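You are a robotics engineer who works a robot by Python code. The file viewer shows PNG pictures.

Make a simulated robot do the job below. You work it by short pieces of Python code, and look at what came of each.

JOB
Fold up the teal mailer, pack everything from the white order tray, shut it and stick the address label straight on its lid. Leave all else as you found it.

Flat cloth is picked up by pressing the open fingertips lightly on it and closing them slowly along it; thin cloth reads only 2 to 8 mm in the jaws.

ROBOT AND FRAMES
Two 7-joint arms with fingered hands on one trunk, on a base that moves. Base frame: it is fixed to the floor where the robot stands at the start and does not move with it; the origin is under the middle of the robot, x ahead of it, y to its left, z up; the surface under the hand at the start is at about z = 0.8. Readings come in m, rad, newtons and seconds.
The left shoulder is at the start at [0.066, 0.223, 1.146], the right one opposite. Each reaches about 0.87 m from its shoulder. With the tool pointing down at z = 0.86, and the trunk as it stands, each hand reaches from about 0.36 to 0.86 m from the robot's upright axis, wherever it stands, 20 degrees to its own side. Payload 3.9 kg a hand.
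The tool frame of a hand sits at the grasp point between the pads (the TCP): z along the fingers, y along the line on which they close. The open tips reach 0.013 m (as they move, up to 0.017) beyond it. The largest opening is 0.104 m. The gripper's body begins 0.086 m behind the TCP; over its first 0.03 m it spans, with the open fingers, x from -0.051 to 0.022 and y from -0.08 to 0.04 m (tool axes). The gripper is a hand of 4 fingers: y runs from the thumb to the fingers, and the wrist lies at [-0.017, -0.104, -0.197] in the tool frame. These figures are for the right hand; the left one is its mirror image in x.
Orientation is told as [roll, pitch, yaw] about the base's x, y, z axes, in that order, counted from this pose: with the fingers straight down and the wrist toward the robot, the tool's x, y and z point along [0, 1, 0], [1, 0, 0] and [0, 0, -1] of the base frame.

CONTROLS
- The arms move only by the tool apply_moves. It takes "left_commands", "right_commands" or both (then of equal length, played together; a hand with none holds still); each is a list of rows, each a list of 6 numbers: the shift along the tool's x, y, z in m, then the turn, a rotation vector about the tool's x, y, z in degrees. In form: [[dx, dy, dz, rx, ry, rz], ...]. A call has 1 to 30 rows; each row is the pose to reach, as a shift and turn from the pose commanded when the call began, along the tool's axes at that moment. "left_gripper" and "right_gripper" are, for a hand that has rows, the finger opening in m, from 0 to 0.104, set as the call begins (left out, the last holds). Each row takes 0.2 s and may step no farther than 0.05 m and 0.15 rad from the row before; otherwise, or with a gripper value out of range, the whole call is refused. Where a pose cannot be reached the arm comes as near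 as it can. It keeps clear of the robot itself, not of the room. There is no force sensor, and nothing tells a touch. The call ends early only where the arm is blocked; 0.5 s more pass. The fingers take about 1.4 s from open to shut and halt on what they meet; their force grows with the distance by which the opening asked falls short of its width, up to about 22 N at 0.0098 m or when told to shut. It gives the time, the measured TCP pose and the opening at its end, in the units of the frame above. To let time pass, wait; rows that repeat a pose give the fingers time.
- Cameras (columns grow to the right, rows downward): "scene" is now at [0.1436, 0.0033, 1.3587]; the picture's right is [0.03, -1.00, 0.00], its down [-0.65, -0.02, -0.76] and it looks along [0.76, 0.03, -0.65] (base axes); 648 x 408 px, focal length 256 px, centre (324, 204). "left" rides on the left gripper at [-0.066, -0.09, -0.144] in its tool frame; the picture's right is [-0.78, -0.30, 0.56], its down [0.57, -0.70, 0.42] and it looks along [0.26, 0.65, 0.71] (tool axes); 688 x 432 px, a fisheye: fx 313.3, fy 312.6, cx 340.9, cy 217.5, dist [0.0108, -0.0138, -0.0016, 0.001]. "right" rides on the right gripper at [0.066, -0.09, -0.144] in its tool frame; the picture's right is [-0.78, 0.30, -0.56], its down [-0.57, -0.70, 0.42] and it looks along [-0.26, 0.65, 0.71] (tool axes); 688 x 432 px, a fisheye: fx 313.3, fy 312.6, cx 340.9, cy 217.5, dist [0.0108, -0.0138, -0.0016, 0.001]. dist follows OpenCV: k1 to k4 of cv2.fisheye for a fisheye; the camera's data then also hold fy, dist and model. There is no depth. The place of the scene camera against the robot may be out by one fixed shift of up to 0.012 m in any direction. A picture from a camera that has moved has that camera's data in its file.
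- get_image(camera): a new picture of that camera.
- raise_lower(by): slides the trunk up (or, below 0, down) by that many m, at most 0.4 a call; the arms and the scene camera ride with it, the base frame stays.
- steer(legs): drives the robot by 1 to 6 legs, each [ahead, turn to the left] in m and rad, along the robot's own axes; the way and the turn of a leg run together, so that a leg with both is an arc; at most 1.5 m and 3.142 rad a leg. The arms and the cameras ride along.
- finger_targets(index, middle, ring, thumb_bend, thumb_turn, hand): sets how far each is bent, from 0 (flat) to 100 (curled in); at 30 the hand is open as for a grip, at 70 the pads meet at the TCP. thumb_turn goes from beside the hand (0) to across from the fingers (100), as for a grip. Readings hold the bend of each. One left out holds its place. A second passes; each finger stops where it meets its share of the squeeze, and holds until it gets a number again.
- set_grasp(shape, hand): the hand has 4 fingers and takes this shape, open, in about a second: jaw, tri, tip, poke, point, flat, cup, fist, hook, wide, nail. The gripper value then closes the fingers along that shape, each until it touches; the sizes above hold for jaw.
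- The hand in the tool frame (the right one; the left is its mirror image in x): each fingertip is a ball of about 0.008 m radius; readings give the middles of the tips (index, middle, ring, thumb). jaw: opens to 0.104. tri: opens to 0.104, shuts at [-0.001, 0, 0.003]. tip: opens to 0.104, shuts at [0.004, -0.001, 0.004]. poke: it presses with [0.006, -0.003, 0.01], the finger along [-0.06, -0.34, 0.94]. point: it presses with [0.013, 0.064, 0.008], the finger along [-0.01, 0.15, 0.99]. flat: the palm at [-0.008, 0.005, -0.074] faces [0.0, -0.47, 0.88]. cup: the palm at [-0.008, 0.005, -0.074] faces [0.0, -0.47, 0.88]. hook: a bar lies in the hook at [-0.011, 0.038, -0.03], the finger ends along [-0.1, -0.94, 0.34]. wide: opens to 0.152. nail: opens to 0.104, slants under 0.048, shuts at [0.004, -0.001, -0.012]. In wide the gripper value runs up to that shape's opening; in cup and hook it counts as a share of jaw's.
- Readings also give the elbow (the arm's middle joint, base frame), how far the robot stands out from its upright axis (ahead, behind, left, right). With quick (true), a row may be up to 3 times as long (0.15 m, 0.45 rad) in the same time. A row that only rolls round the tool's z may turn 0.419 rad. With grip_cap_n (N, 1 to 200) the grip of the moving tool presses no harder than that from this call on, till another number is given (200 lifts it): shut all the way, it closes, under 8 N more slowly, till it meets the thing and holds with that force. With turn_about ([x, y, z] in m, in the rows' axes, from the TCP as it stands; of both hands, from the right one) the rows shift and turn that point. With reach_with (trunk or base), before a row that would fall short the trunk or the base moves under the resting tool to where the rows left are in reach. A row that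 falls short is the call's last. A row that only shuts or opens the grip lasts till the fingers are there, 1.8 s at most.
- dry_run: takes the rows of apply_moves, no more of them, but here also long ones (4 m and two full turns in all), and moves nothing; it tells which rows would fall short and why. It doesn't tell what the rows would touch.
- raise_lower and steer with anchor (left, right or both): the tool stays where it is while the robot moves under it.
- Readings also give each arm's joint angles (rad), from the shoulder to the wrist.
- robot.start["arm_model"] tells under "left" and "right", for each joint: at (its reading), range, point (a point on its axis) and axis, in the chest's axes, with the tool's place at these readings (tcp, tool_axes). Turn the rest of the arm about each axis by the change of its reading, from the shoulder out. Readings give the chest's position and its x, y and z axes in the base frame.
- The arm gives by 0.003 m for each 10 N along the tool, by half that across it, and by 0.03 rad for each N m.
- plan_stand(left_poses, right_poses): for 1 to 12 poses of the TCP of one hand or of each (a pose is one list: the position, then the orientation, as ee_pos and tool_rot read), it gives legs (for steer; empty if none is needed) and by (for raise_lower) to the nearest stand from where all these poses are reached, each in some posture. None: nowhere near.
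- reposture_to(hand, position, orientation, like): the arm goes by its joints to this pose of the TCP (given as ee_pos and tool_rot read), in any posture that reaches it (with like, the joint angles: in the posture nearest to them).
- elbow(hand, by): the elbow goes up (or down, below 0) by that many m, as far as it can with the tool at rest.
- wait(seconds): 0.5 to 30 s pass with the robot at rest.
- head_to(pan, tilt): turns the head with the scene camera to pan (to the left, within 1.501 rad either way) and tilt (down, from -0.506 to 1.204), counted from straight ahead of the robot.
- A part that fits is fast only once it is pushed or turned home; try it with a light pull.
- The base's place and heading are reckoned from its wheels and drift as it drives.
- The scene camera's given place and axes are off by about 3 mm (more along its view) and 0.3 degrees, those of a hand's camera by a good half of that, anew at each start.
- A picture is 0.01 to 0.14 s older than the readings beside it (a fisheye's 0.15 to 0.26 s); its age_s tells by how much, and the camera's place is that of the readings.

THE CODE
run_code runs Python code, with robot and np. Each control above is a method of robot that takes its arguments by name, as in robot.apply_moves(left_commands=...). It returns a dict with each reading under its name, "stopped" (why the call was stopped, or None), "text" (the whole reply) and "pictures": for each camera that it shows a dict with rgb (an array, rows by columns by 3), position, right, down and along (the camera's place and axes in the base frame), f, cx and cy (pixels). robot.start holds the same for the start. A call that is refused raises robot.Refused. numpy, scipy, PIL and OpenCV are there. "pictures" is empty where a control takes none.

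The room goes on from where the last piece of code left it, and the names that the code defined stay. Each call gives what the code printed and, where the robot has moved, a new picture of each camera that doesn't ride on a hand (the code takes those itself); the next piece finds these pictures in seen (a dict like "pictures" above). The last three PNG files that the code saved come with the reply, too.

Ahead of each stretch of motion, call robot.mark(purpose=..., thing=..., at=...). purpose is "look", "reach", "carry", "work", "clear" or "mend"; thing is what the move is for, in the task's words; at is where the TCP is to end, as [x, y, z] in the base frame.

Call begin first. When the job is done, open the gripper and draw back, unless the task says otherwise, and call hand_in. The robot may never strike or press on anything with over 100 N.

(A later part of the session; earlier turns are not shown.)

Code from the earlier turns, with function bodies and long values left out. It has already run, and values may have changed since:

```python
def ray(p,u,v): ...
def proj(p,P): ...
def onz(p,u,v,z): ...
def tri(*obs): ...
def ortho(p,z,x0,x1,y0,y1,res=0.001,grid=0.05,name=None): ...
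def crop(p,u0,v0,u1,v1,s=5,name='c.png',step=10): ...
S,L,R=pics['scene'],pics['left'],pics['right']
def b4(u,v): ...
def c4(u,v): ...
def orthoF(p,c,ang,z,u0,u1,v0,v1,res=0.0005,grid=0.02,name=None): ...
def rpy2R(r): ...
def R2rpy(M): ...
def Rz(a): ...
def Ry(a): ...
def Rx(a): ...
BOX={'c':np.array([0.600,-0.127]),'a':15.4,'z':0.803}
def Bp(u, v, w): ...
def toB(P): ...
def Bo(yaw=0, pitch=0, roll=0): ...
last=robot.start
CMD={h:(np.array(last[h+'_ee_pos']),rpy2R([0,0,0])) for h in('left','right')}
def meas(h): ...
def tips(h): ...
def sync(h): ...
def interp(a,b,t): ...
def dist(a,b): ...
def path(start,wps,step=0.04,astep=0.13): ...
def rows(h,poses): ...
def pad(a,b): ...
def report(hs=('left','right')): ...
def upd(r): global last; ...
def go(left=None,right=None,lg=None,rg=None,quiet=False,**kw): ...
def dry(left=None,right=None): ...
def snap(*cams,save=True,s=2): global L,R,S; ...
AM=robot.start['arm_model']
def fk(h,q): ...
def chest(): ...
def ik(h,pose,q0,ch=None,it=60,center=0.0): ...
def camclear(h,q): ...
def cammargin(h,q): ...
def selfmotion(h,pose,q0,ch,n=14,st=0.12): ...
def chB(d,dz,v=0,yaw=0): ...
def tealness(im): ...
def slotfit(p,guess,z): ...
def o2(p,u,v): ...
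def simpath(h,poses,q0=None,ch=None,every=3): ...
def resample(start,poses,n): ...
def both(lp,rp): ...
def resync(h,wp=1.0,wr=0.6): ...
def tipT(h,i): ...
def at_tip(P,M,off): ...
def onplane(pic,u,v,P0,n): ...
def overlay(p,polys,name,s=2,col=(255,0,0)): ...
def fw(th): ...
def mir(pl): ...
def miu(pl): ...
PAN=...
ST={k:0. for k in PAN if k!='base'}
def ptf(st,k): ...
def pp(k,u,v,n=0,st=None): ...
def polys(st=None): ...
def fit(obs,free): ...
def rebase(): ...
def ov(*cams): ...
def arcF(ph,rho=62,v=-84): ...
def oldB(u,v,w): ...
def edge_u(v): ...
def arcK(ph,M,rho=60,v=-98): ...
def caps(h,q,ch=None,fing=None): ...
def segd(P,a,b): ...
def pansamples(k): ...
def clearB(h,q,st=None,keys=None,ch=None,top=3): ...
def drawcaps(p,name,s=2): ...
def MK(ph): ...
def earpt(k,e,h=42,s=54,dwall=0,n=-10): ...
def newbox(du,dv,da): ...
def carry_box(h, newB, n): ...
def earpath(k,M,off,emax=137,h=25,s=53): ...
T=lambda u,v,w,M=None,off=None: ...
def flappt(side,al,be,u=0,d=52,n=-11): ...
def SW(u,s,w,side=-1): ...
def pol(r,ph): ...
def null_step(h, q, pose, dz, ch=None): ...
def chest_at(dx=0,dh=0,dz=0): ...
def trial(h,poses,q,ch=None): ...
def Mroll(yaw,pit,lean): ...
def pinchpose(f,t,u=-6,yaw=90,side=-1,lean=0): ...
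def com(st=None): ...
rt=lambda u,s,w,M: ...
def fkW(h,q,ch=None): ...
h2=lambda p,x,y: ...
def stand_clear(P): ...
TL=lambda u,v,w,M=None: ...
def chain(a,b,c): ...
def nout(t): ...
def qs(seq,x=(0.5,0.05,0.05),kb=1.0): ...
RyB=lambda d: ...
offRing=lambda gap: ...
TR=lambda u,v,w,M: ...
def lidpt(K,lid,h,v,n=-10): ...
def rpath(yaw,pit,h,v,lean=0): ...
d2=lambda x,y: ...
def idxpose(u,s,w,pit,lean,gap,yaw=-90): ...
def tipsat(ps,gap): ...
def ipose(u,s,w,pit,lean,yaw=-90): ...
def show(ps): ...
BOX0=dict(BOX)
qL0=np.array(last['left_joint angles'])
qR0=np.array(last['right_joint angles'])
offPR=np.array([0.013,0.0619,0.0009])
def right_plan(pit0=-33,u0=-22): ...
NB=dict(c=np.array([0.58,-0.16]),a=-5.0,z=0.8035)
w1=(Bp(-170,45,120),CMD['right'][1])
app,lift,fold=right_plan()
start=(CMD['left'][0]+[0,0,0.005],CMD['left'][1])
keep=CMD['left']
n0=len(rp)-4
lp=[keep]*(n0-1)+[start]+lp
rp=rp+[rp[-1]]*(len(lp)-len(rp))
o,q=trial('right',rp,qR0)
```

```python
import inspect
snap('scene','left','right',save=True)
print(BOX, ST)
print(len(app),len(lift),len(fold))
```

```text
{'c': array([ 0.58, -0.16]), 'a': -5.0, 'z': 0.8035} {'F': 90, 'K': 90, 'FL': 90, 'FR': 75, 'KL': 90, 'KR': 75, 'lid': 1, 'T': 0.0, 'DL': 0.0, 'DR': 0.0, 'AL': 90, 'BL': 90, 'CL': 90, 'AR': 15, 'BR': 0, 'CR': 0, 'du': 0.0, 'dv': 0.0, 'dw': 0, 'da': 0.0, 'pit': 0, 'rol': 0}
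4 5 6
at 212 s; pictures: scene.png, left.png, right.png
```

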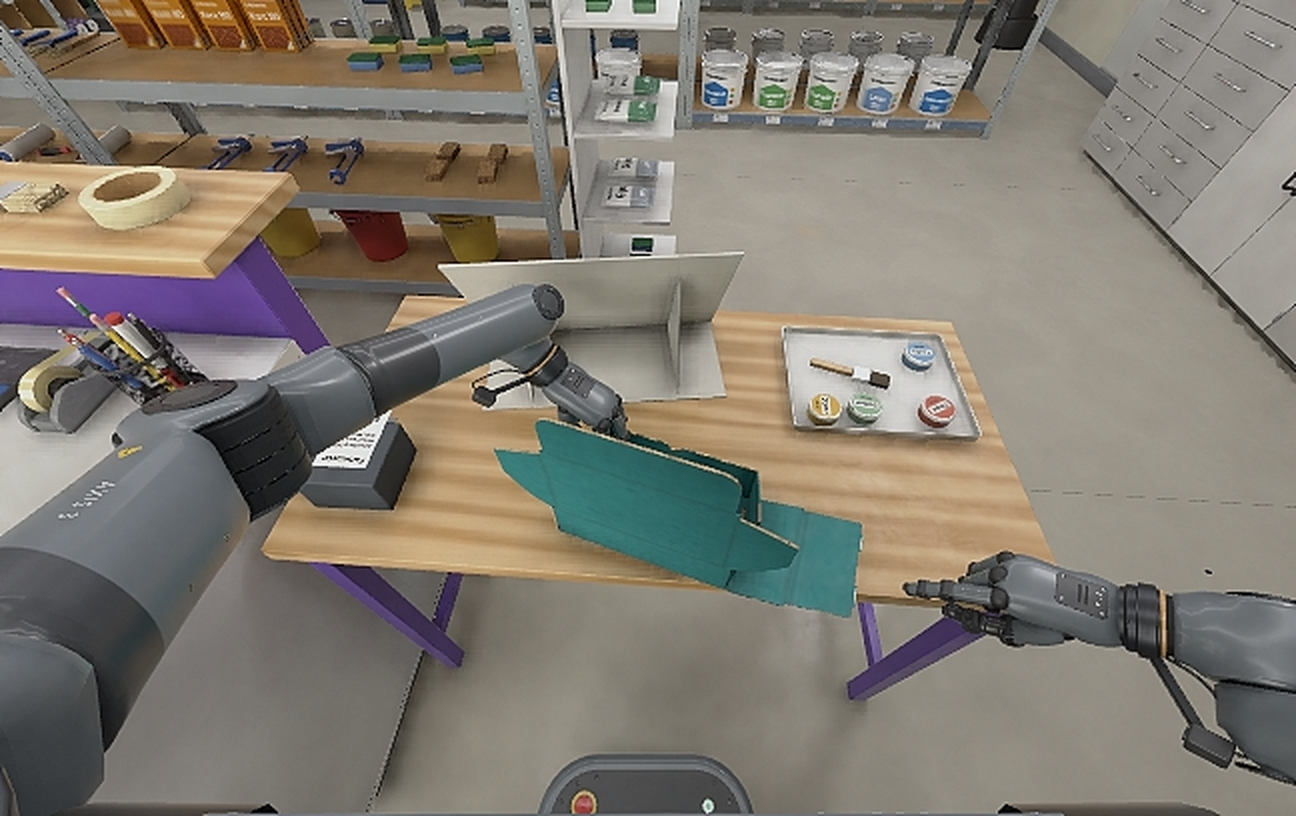

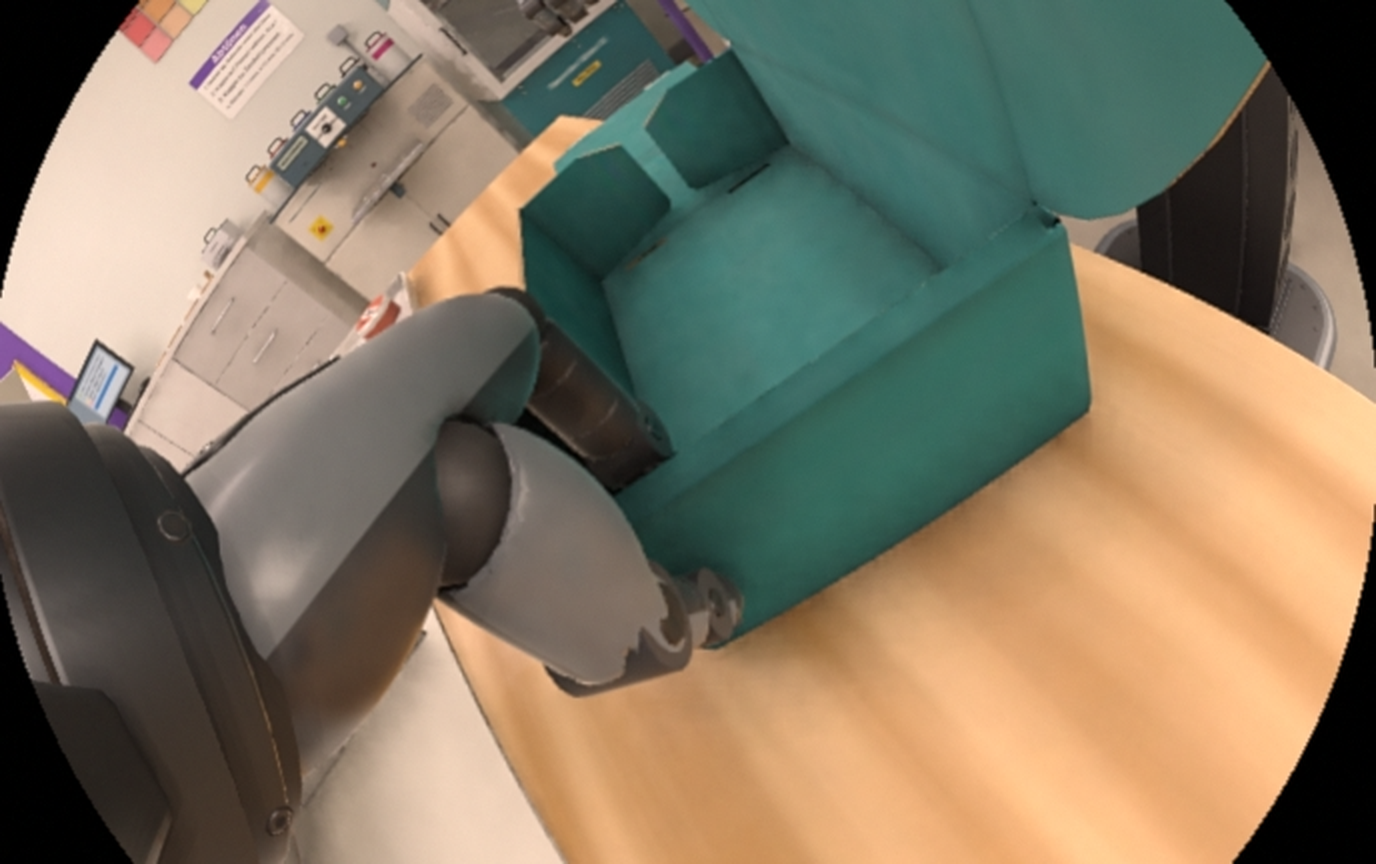

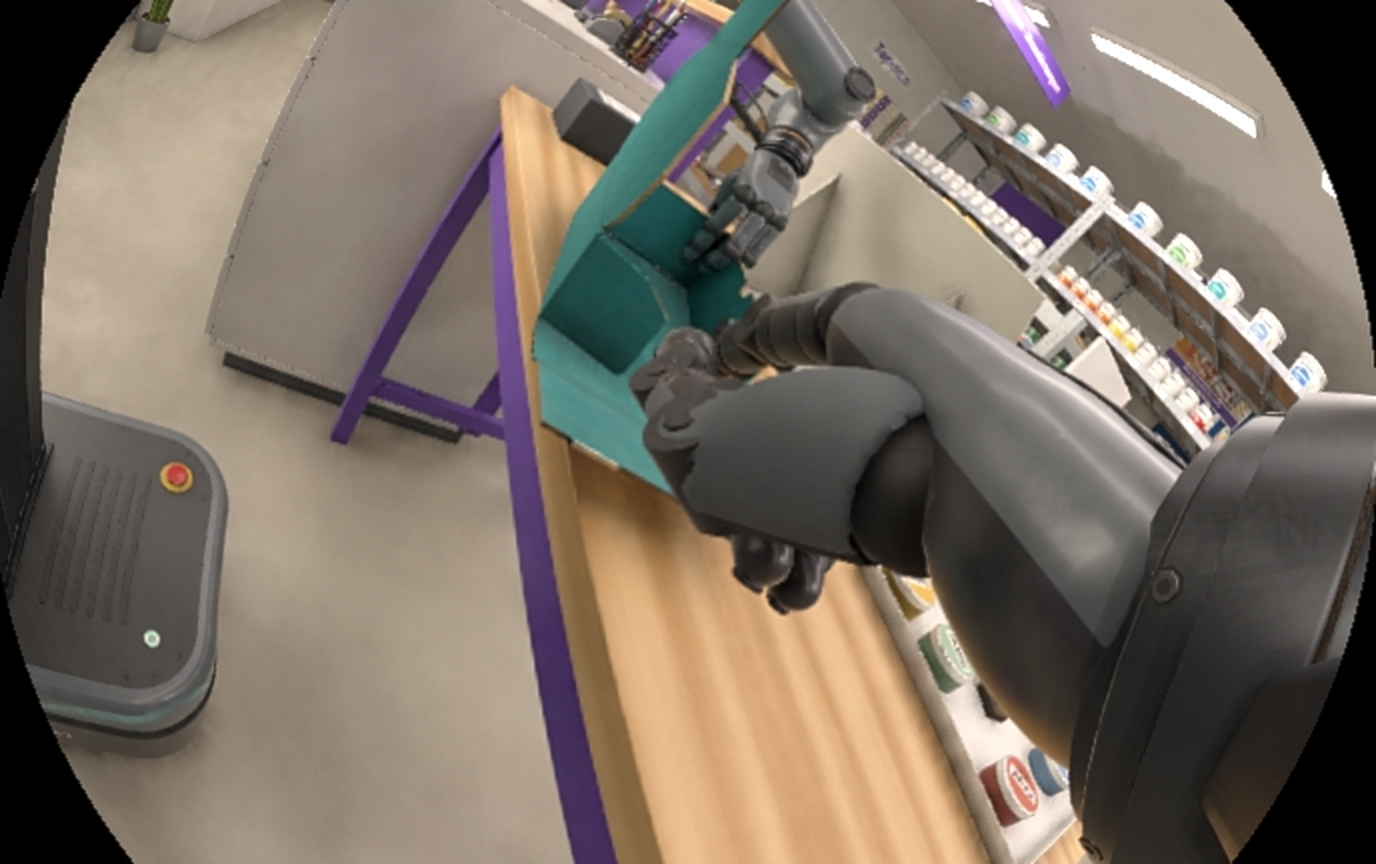

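```python
ov('scene','left','right')
pth=path(CMD['right'],app[1:])+path(app[-1],lift)
q=np.array(last['right_joint angles'])
o,q2=trial('right',pth,q); print(o.round(3))
report()
```

```text
[[ 5.702  0.     0.765  1.742]
 [ 5.474  0.     0.932  1.532]
 [ 0.266  0.     0.879  1.299]
 [ 0.371  0.     0.874  1.208]
 [ 2.539  0.     0.947  1.268]
 [ 4.048  0.     1.002  1.405]
 [ 6.012  0.     0.97   1.543]
 [ 8.48   0.     0.851  1.662]
 [11.543  0.     0.763  1.75 ]
 [15.467  0.     0.693  1.821]]
left tcpB [ 52.3 120.7  38.1] errB [-0.8 -0.3  1.1] aerr [-0.1 -0.2  0. ] gap 0.0084 jaw bend [69.0, 69.0, 71.0, 64.0, 100.0]
   tipsB [[45.5, 115.3, 33.9], [63.8, 108.8, 38.3], [81.7, 115.0, 37.6], [52.2, 135.2, 35.0]] q [1.014, 0.55, -1.187, 1.004, 2.014, -1.194, -1.546]
right tcpB [ -42.1 -375.1   89.2] errB [-2.7 -0.8 -0.5] aerr [ 0.  -0.1 -0.1] gap 0.0001 point bend [28.0, 98.0, 98.0, 98.0, 85.0]
   tipsB [[-44.4, -313.6, 111.4], [-35.5, -402.2, 136.0], [-17.8, -409.2, 140.4], [-58.4, -351.5, 122.9]] q [-0.572, 1.829, -0.627, 1.972, 0.398, 0.716, 0.349]
at 212 s; pictures: scene.png, left.png, right.png
```

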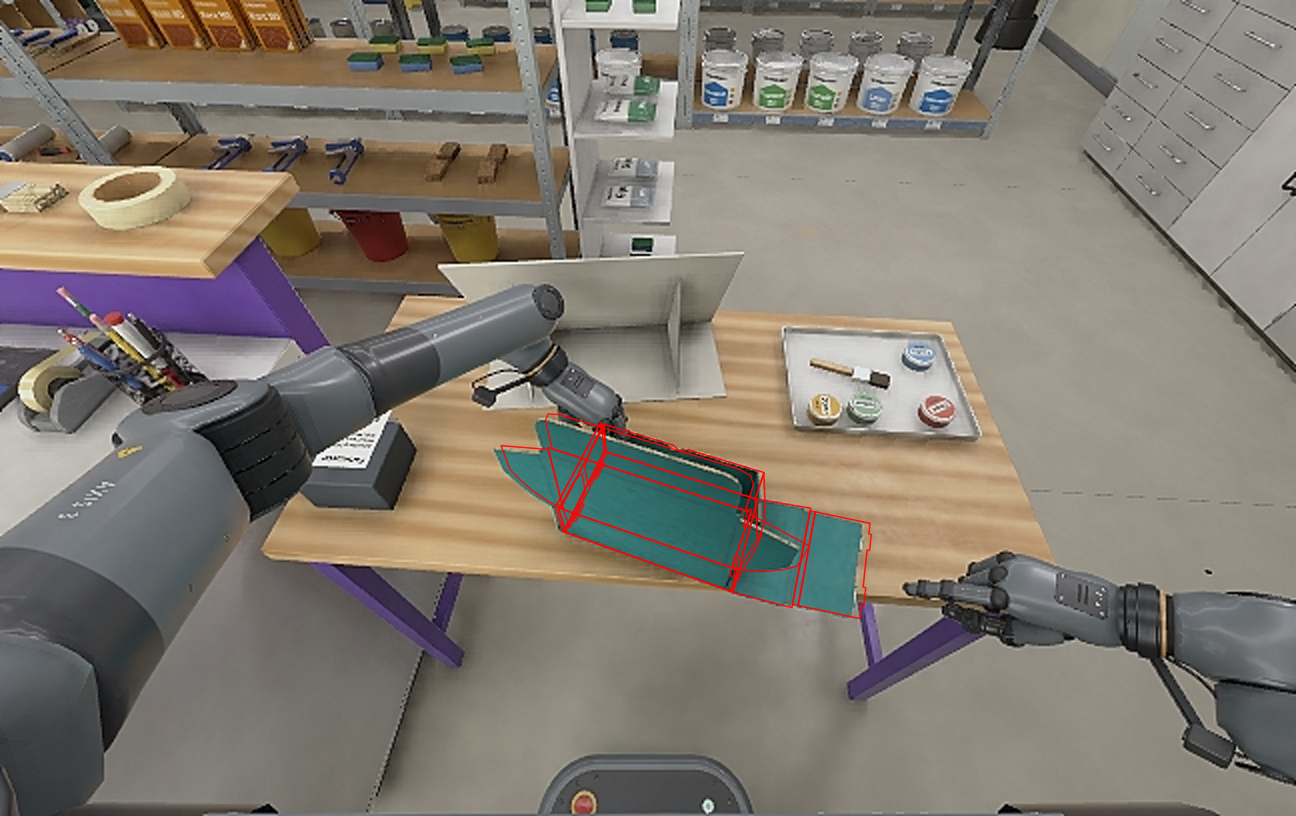

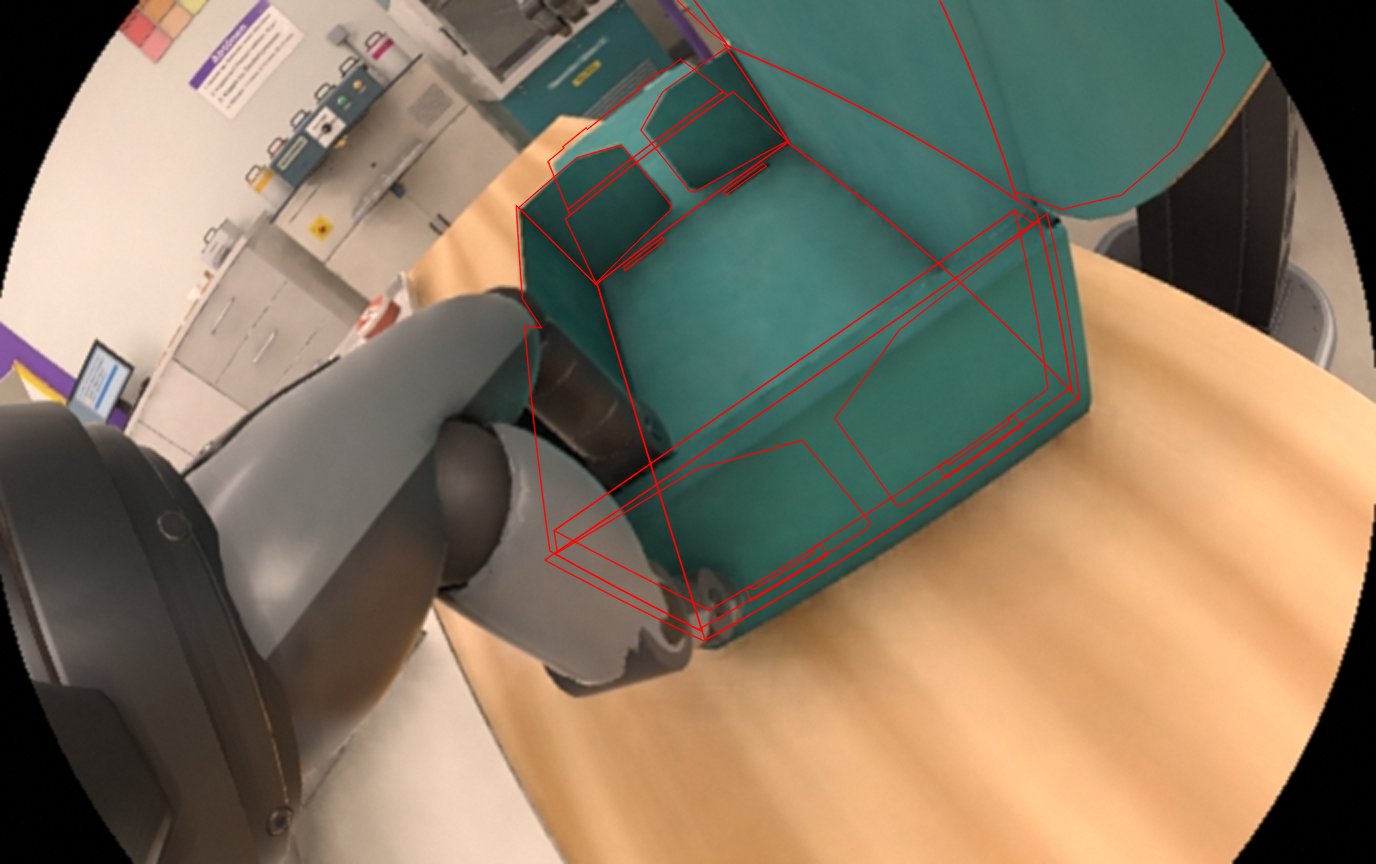

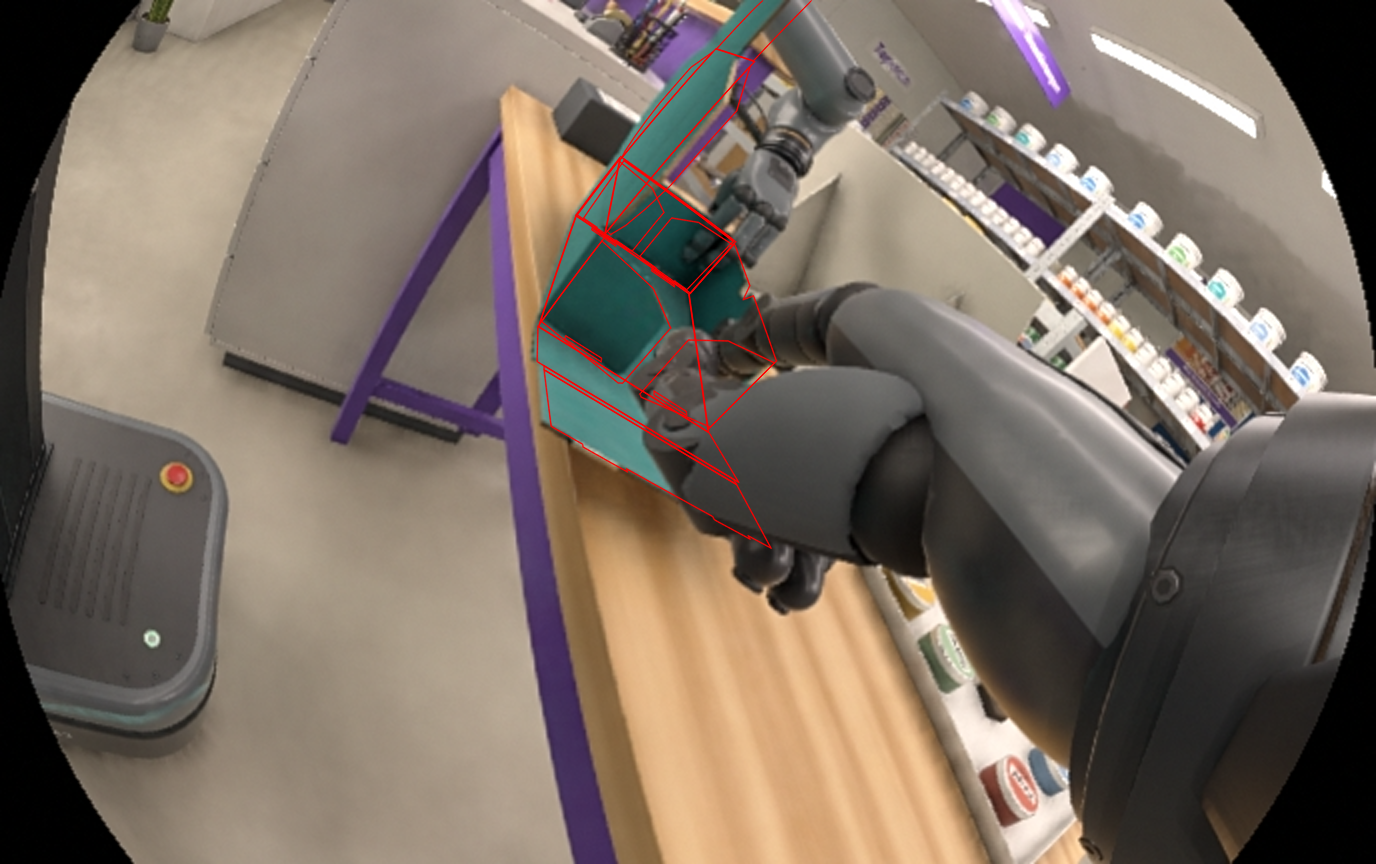

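```python
BOX['c']=Bp(0,2,0)[:2]
app,lift,fold=right_plan()
robot.mark(purpose='work',thing='teal mailer: lift the right side flap',at=list(map(float,lift[-1][0])))
pth=path(CMD['right'],app[1:],step=0.035)+path(app[-1],lift,step=0.035)
go(right=pth)
report(['left'])
snap('scene','left','right')
ST['AR']=80; ST['FR']=88; ST['KR']=88
ov('left')
```

```text
right tcpB [ -11.1 -209.3   97.4] errB [-2.1  0.3 -0.6] aerr [0.  0.1 0.1] gap 0.0962 point bend [30.0, 100.0, 100.0, 100.0, 88.0]
   tipsB [[-24.9, -156.2, 131.7], [0.3, -245.6, 140.8], [19.4, -251.3, 142.9], [-28.9, -198.0, 135.1]] q [-0.017, 1.386, -0.878, 1.833, -0.105, 0.684, 0.768]
left tcpB [ 52.5 117.2  37.4] errB [-0.6 -1.8  0.4] aerr [-0.9 -0.2 -0.2] gap 0.0074 jaw bend [71.0, 69.0, 70.0, 64.0, 100.0]
   tipsB [[45.6, 112.4, 33.9], [63.6, 104.6, 37.2], [82.2, 110.2, 37.7], [53.1, 133.5, 33.2]] q [1.011, 0.546, -1.182, 0.997, 2.019, -1.199, -1.56]
at 214 s; pictures: scene, scene.png, right.png, left.png
```

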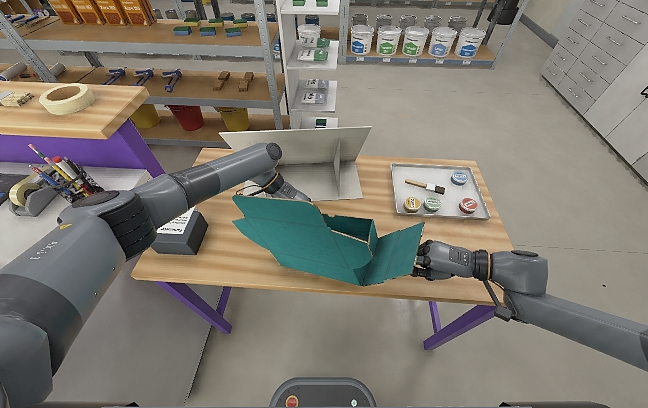

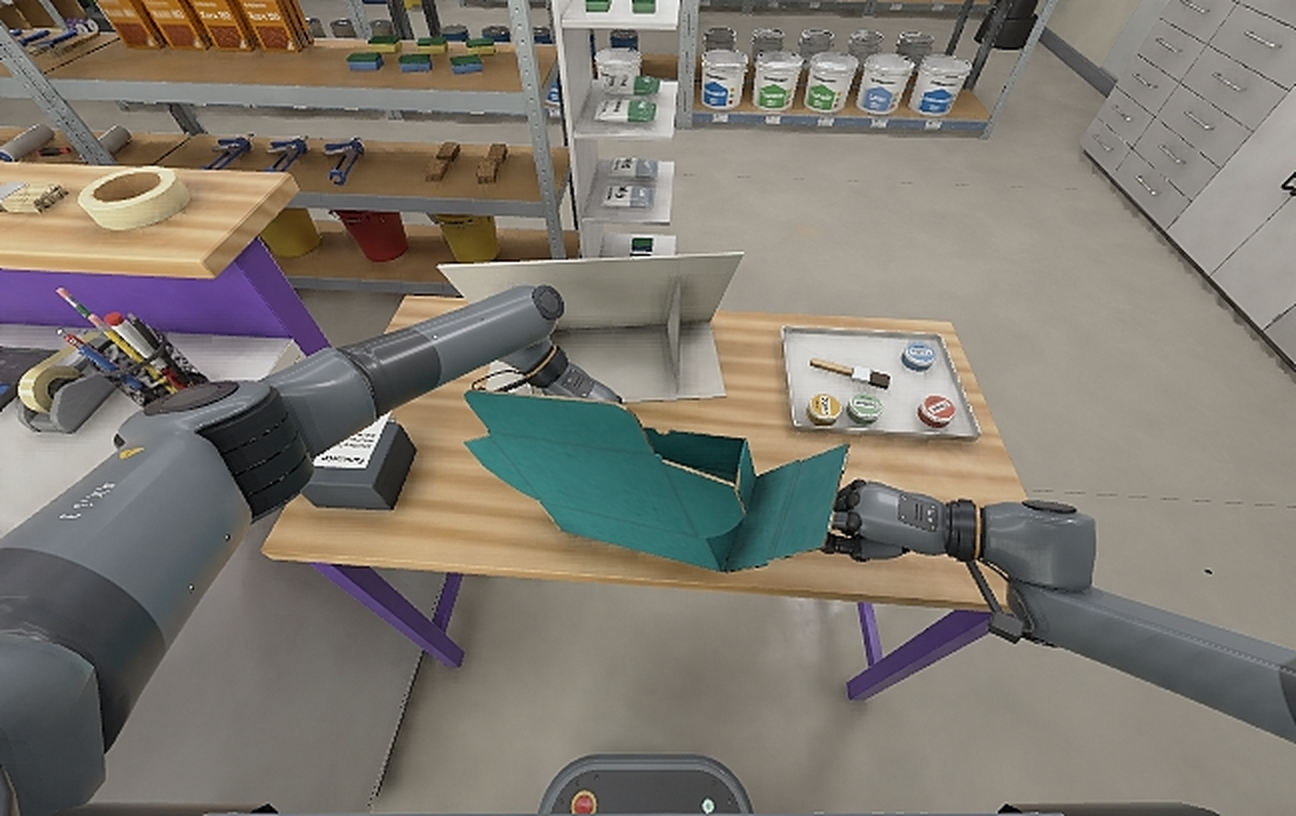

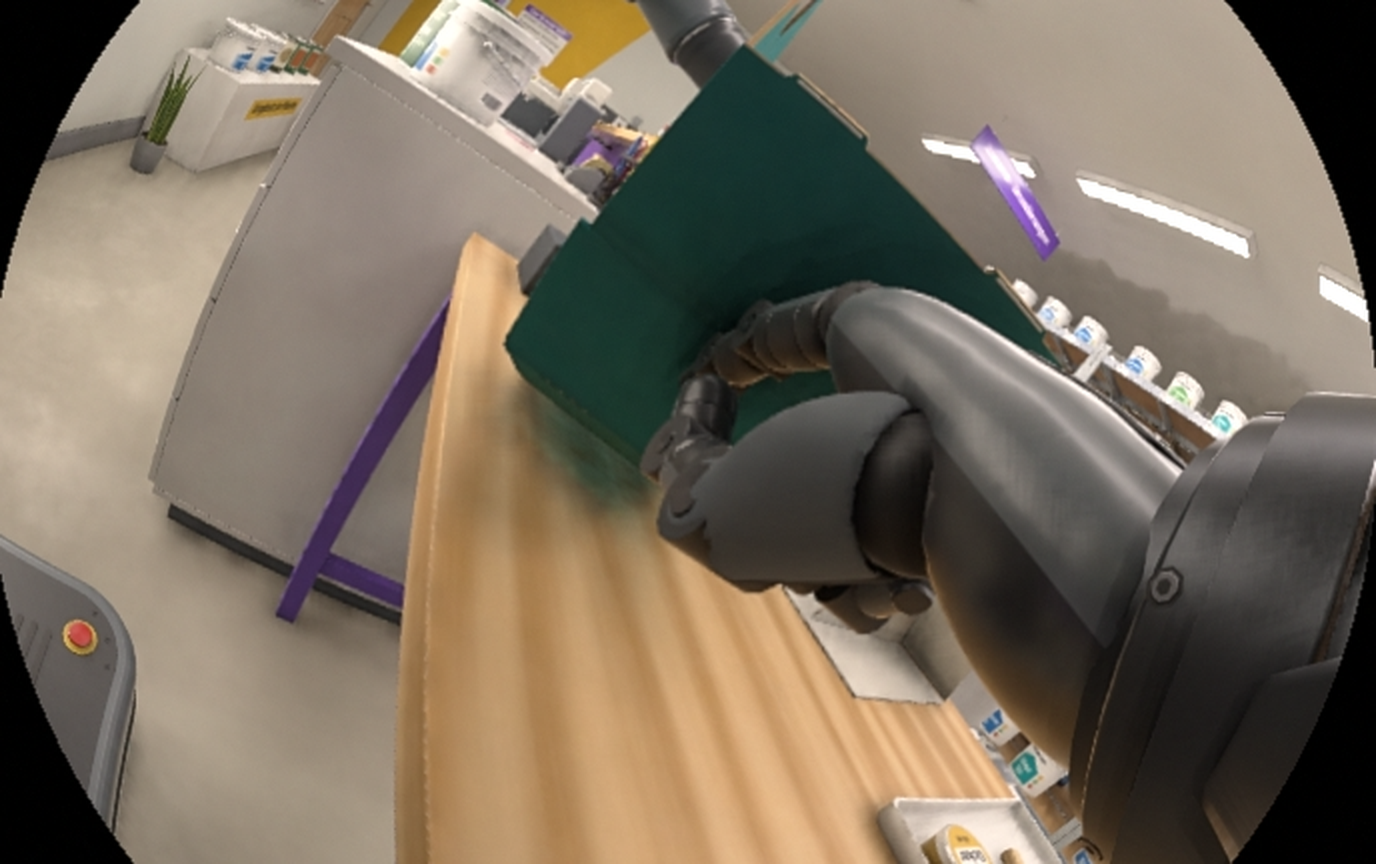

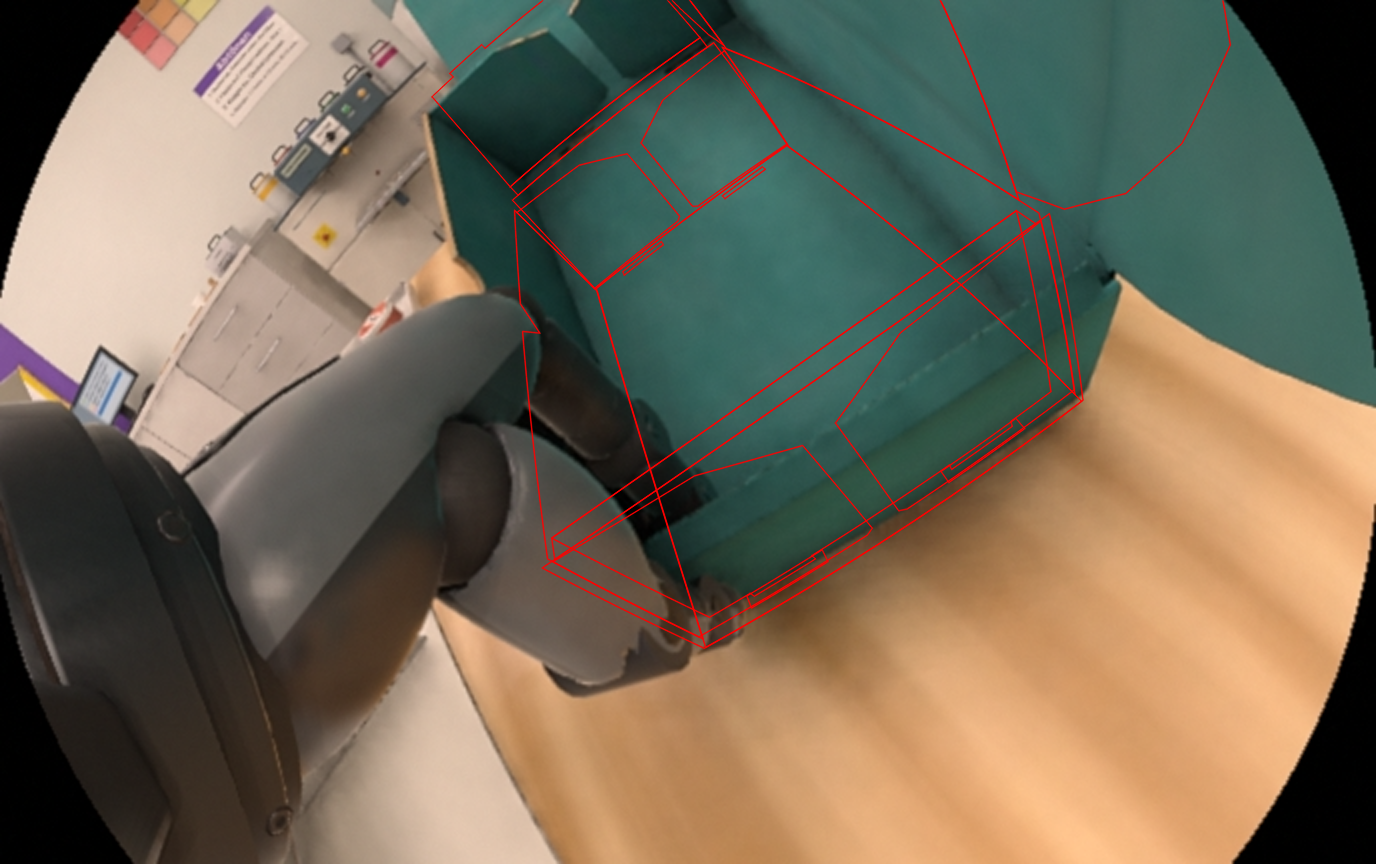

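```python
print({k:(v if k in('CR','FR','KR','F') else '') for k,v in PAN.items()})
print(AM['left']['range'])
snap('left',save=True)
crop(S,330,190,450,300,8,'c1.png')
```

```text
{'base': '', 'F': ('base', (73.4, 0), (0, -1), [(73.4, 121), (148, 121), (148, 11), (137, 0), (148, -11), (148, -121), (73.4, -121)]), 'K': '', 'FL': '', 'FR': ('F', (0, -121), (-1, 0), [(76, -121), (146, -121), (143, -165), (130, -189.5), (78, -189.5), (76, -187)]), 'KL': '', 'KR': ('K', (0, -121), (-1, 0), [(-76, -121), (-146, -121), (-143, -165), (-130, -189.5), (-78, -189.5), (-76, -187)]), 'lid': '', 'T': '', 'DL': '', 'DR': '', 'AL': '', 'BL': '', 'CL': '', 'AR': '', 'BR': '', 'CR': ('BR', (0, -208), (-1, 0), [(69.5, -208), (66.5, -280), (50, -280), (50, -283), (26, -283), (26, -280), (-26, -280), (-26, -283), (-50, -283), (-50, -280), (-66.5, -280), (-69.5, -208)])}
[[-1.15192, 2.96706], [-0.40143, 2.56563], [-2.56563, 2.56563], [0.03491, 2.51327], [-2.86234, 2.86234], [-2.00713, 2.00713], [-3.00197, 3.00197]]
at 214 s; pictures: left.png, c1.png
```

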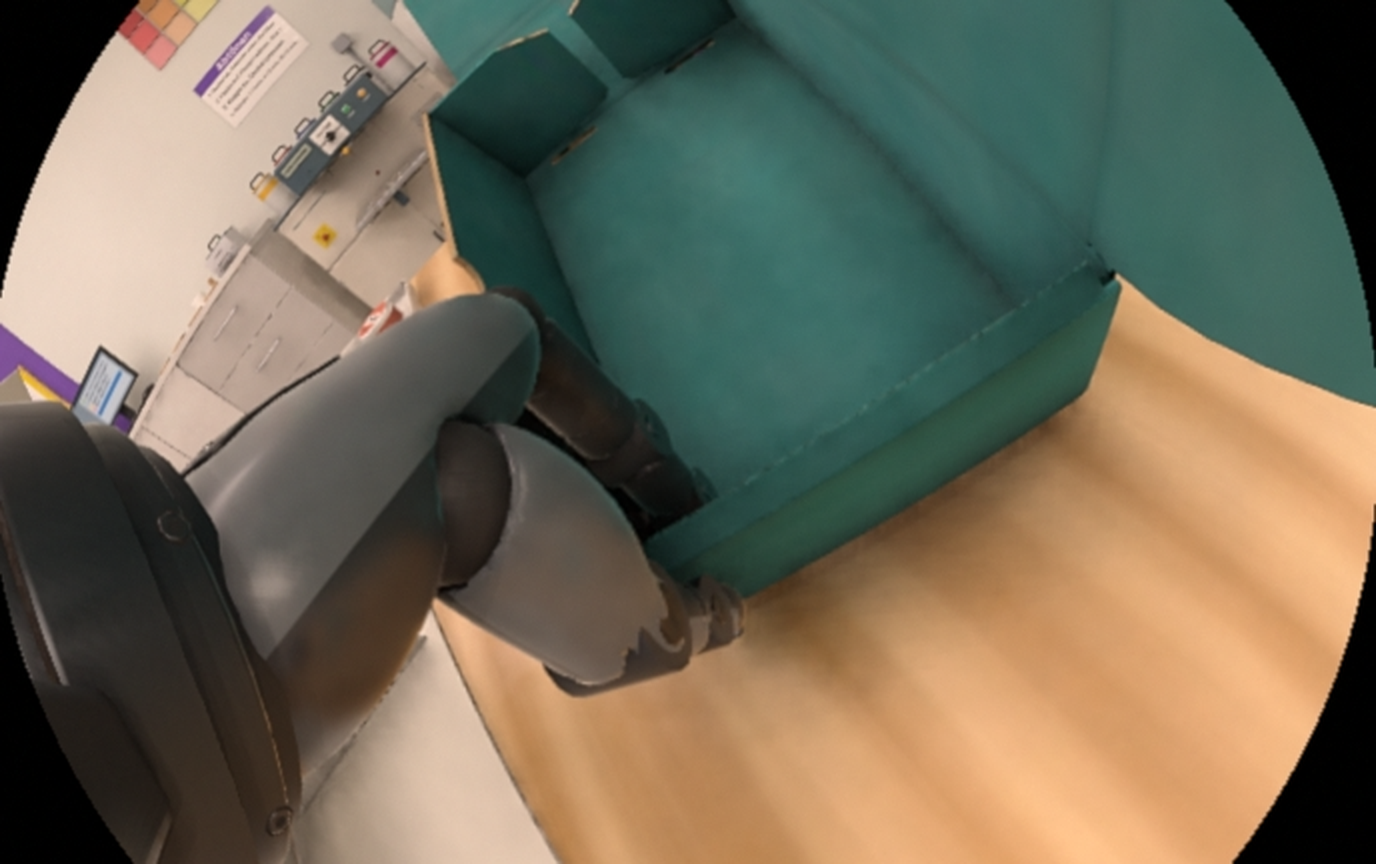

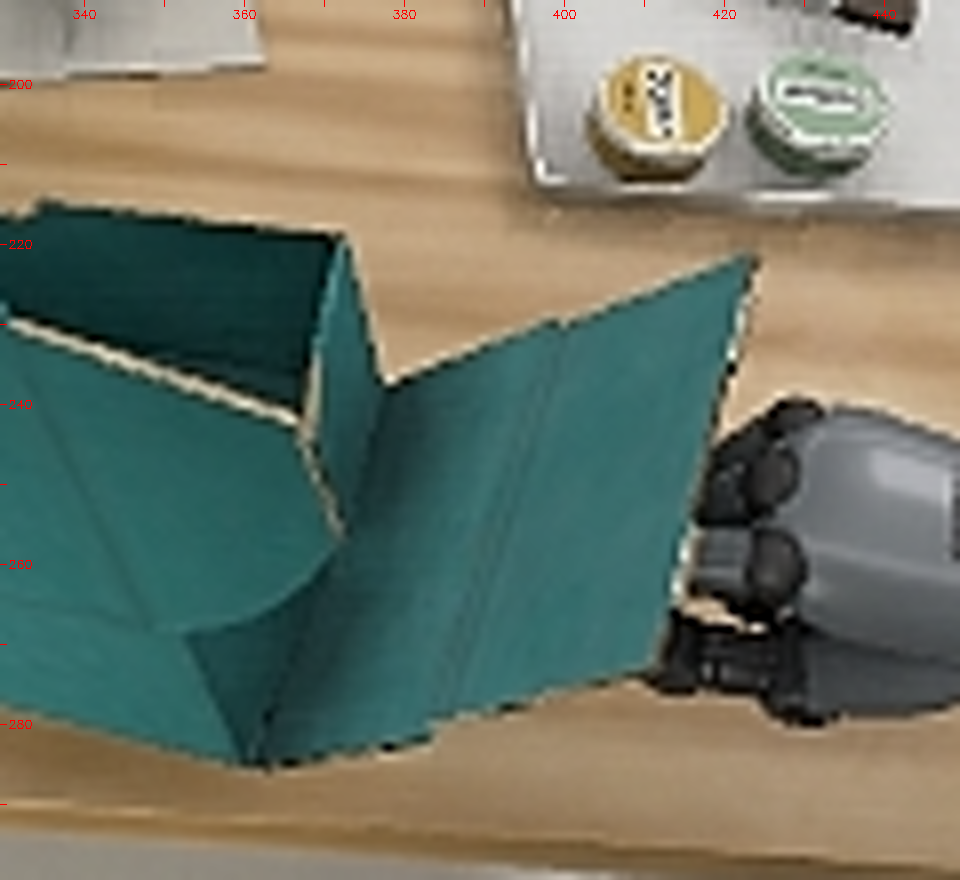

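```python
ST.update(rol=-22,dw=45,AR=25,FR=80,KR=80)
obs=[(L,(527,178),'base',(73.4,-121)),(L,(737,15),'base',(-73.4,-121)),(L,(430,114),'F',(148,-121)),(L,(608,92),'FR',(78,-189.5)),(L,(549,31),'FR',(130,-189.5)),
(L,(632,77),'KR',(-78,-189.5)),(L,(574,146),'base',(38,-117.5)),(L,(690,56),'base',(-38,-117.5)),(L,(1088,388),'base',(-73.4,127)),(L,(1120,284),'AL',(-73.4,201)),
(S,(848,444),'CR',(66.5,-280)),(S,(822,547),'CR',(-66.5,-280)),(S,(725,571),'base',(-73.4,-125)),(S,(745,438),'F',(148,-121))]
fit(obs,['du','dv','dw','da','pit','rol','AR','F','K','FR','KR'])
ov('left','scene')
```

```text
{'du': -10.6, 'dv': -0.9, 'dw': 41.2, 'da': -3.5, 'pit': 2.2, 'rol': -21.3, 'AR': 38.8, 'F': 90.1, 'K': 97.9, 'FR': 81.1, 'KR': 73.7} res [2.9 1.3 1.2 1.1 0.4 0.  1.  0.8 1.3 0.3 1.7 2.  1.8 1.1]
at 214 s; pictures: left.png, scene.png
```

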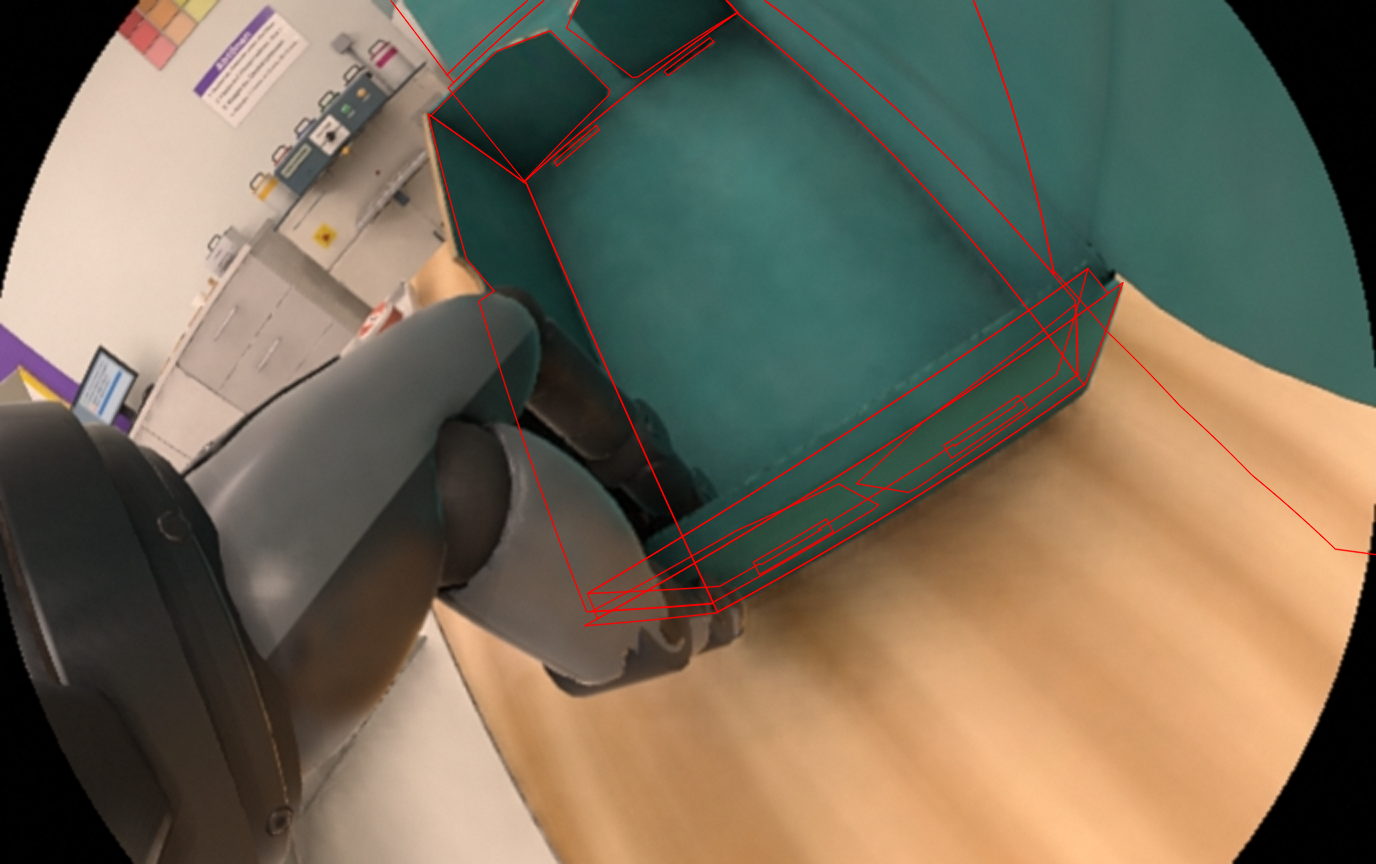

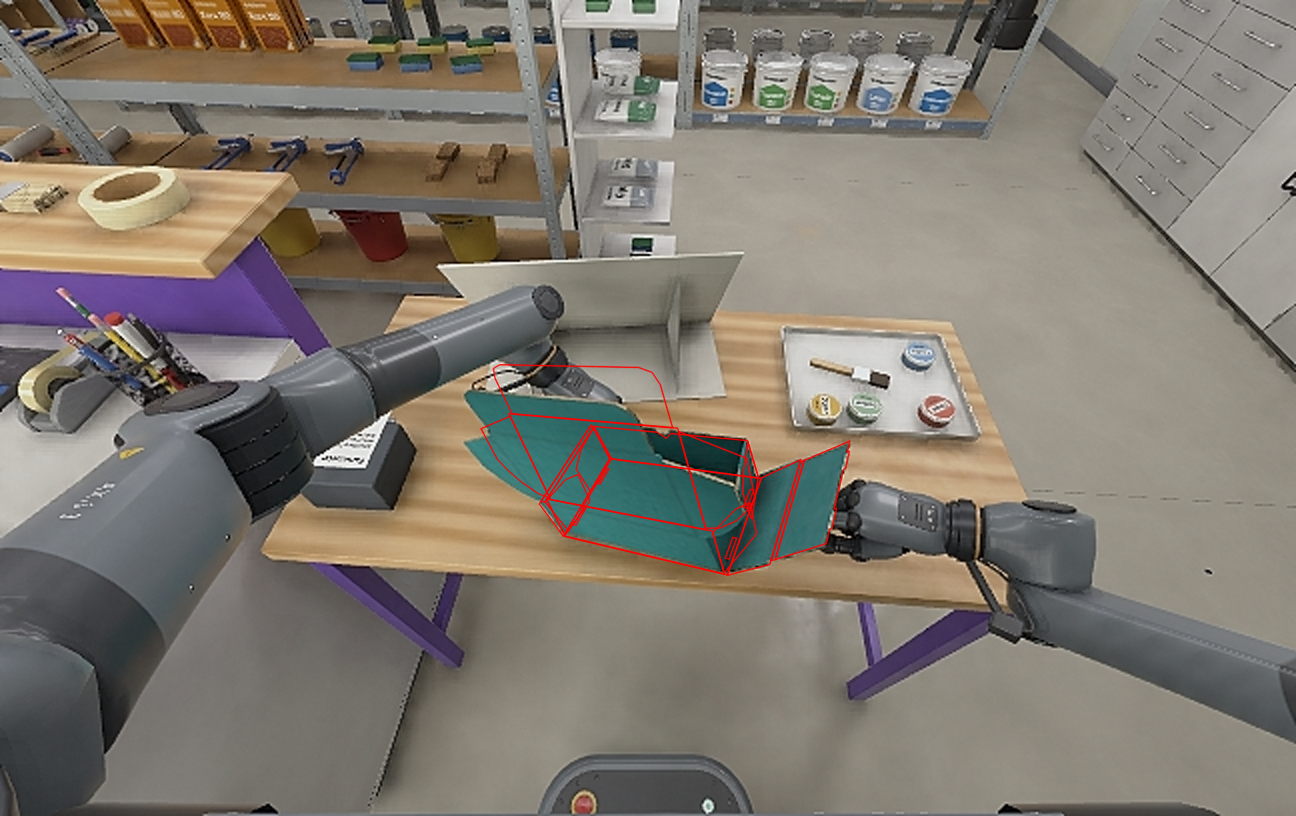

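```python
TRp=lambda u,s,w,pit,yaw=90: at_tip(SW(u,s,w),Bo(yaw,pit),offPR)
back=[TRp(-22,*pol(135,60),-33),TRp(-22,*pol(137,40),-33),TRp(-22,*pol(138,24),-33),TRp(-22,*pol(138,11),-33)]
robot.mark(purpose='mend',thing='teal mailer: let the tipped box down flat',at=list(map(float,back[-1][0])))
go(right=path(CMD['right'],back,step=0.04))
report(['left'])
robot.mark(purpose='clear',thing='teal mailer: let go of the left wall',at=list(map(float,CMD['left'][0])))
go(left=[CMD['left']],lg=0.05)
snap('scene','right','left')
```

```text
right tcpB [ -10.9 -312.2   -5.2] errB [-1.9  0.1  1.4] aerr [ 0.3 -0.   0.1] gap 0.0962 point bend [30.0, 100.0, 100.0, 100.0, 88.0]
   tipsB [[-24.6, -261.1, 28.4], [0.4, -348.8, 38.0], [19.5, -354.5, 40.1], [-28.8, -301.2, 32.5]] q [-0.028, 1.211, -0.969, 1.346, -0.099, 1.026, 0.59]
left tcpB [ 52.9 117.   37.4] errB [-0.2 -2.   0.4] aerr [-0.3 -0.3 -0.3] gap 0.0073 jaw bend [70.0, 70.0, 70.0, 64.0, 100.0]
   tipsB [[46.0, 112.2, 33.8], [63.8, 106.2, 36.6], [82.6, 109.9, 37.6], [52.7, 132.4, 33.9]] q [1.014, 0.548, -1.189, 1.004, 2.014, -1.194, -1.55]
left tcpB [ 52.6 118.5  35.7] errB [-0.5 -0.5 -1.3] aerr [-0.2 -0.2  0.1] gap 0.0533 jaw bend [49.0, 48.0, 50.0, 50.0, 100.0]
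   tipsB [[42.7, 83.8, 34.4], [63.5, 82.3, 33.7], [84.9, 85.4, 37.8], [51.8, 152.8, 30.6]] q [1.012, 0.545, -1.187, 0.993, 2.014, -1.194, -1.552]
at 218 s; pictures: scene, scene.png, right.png, left.png
```

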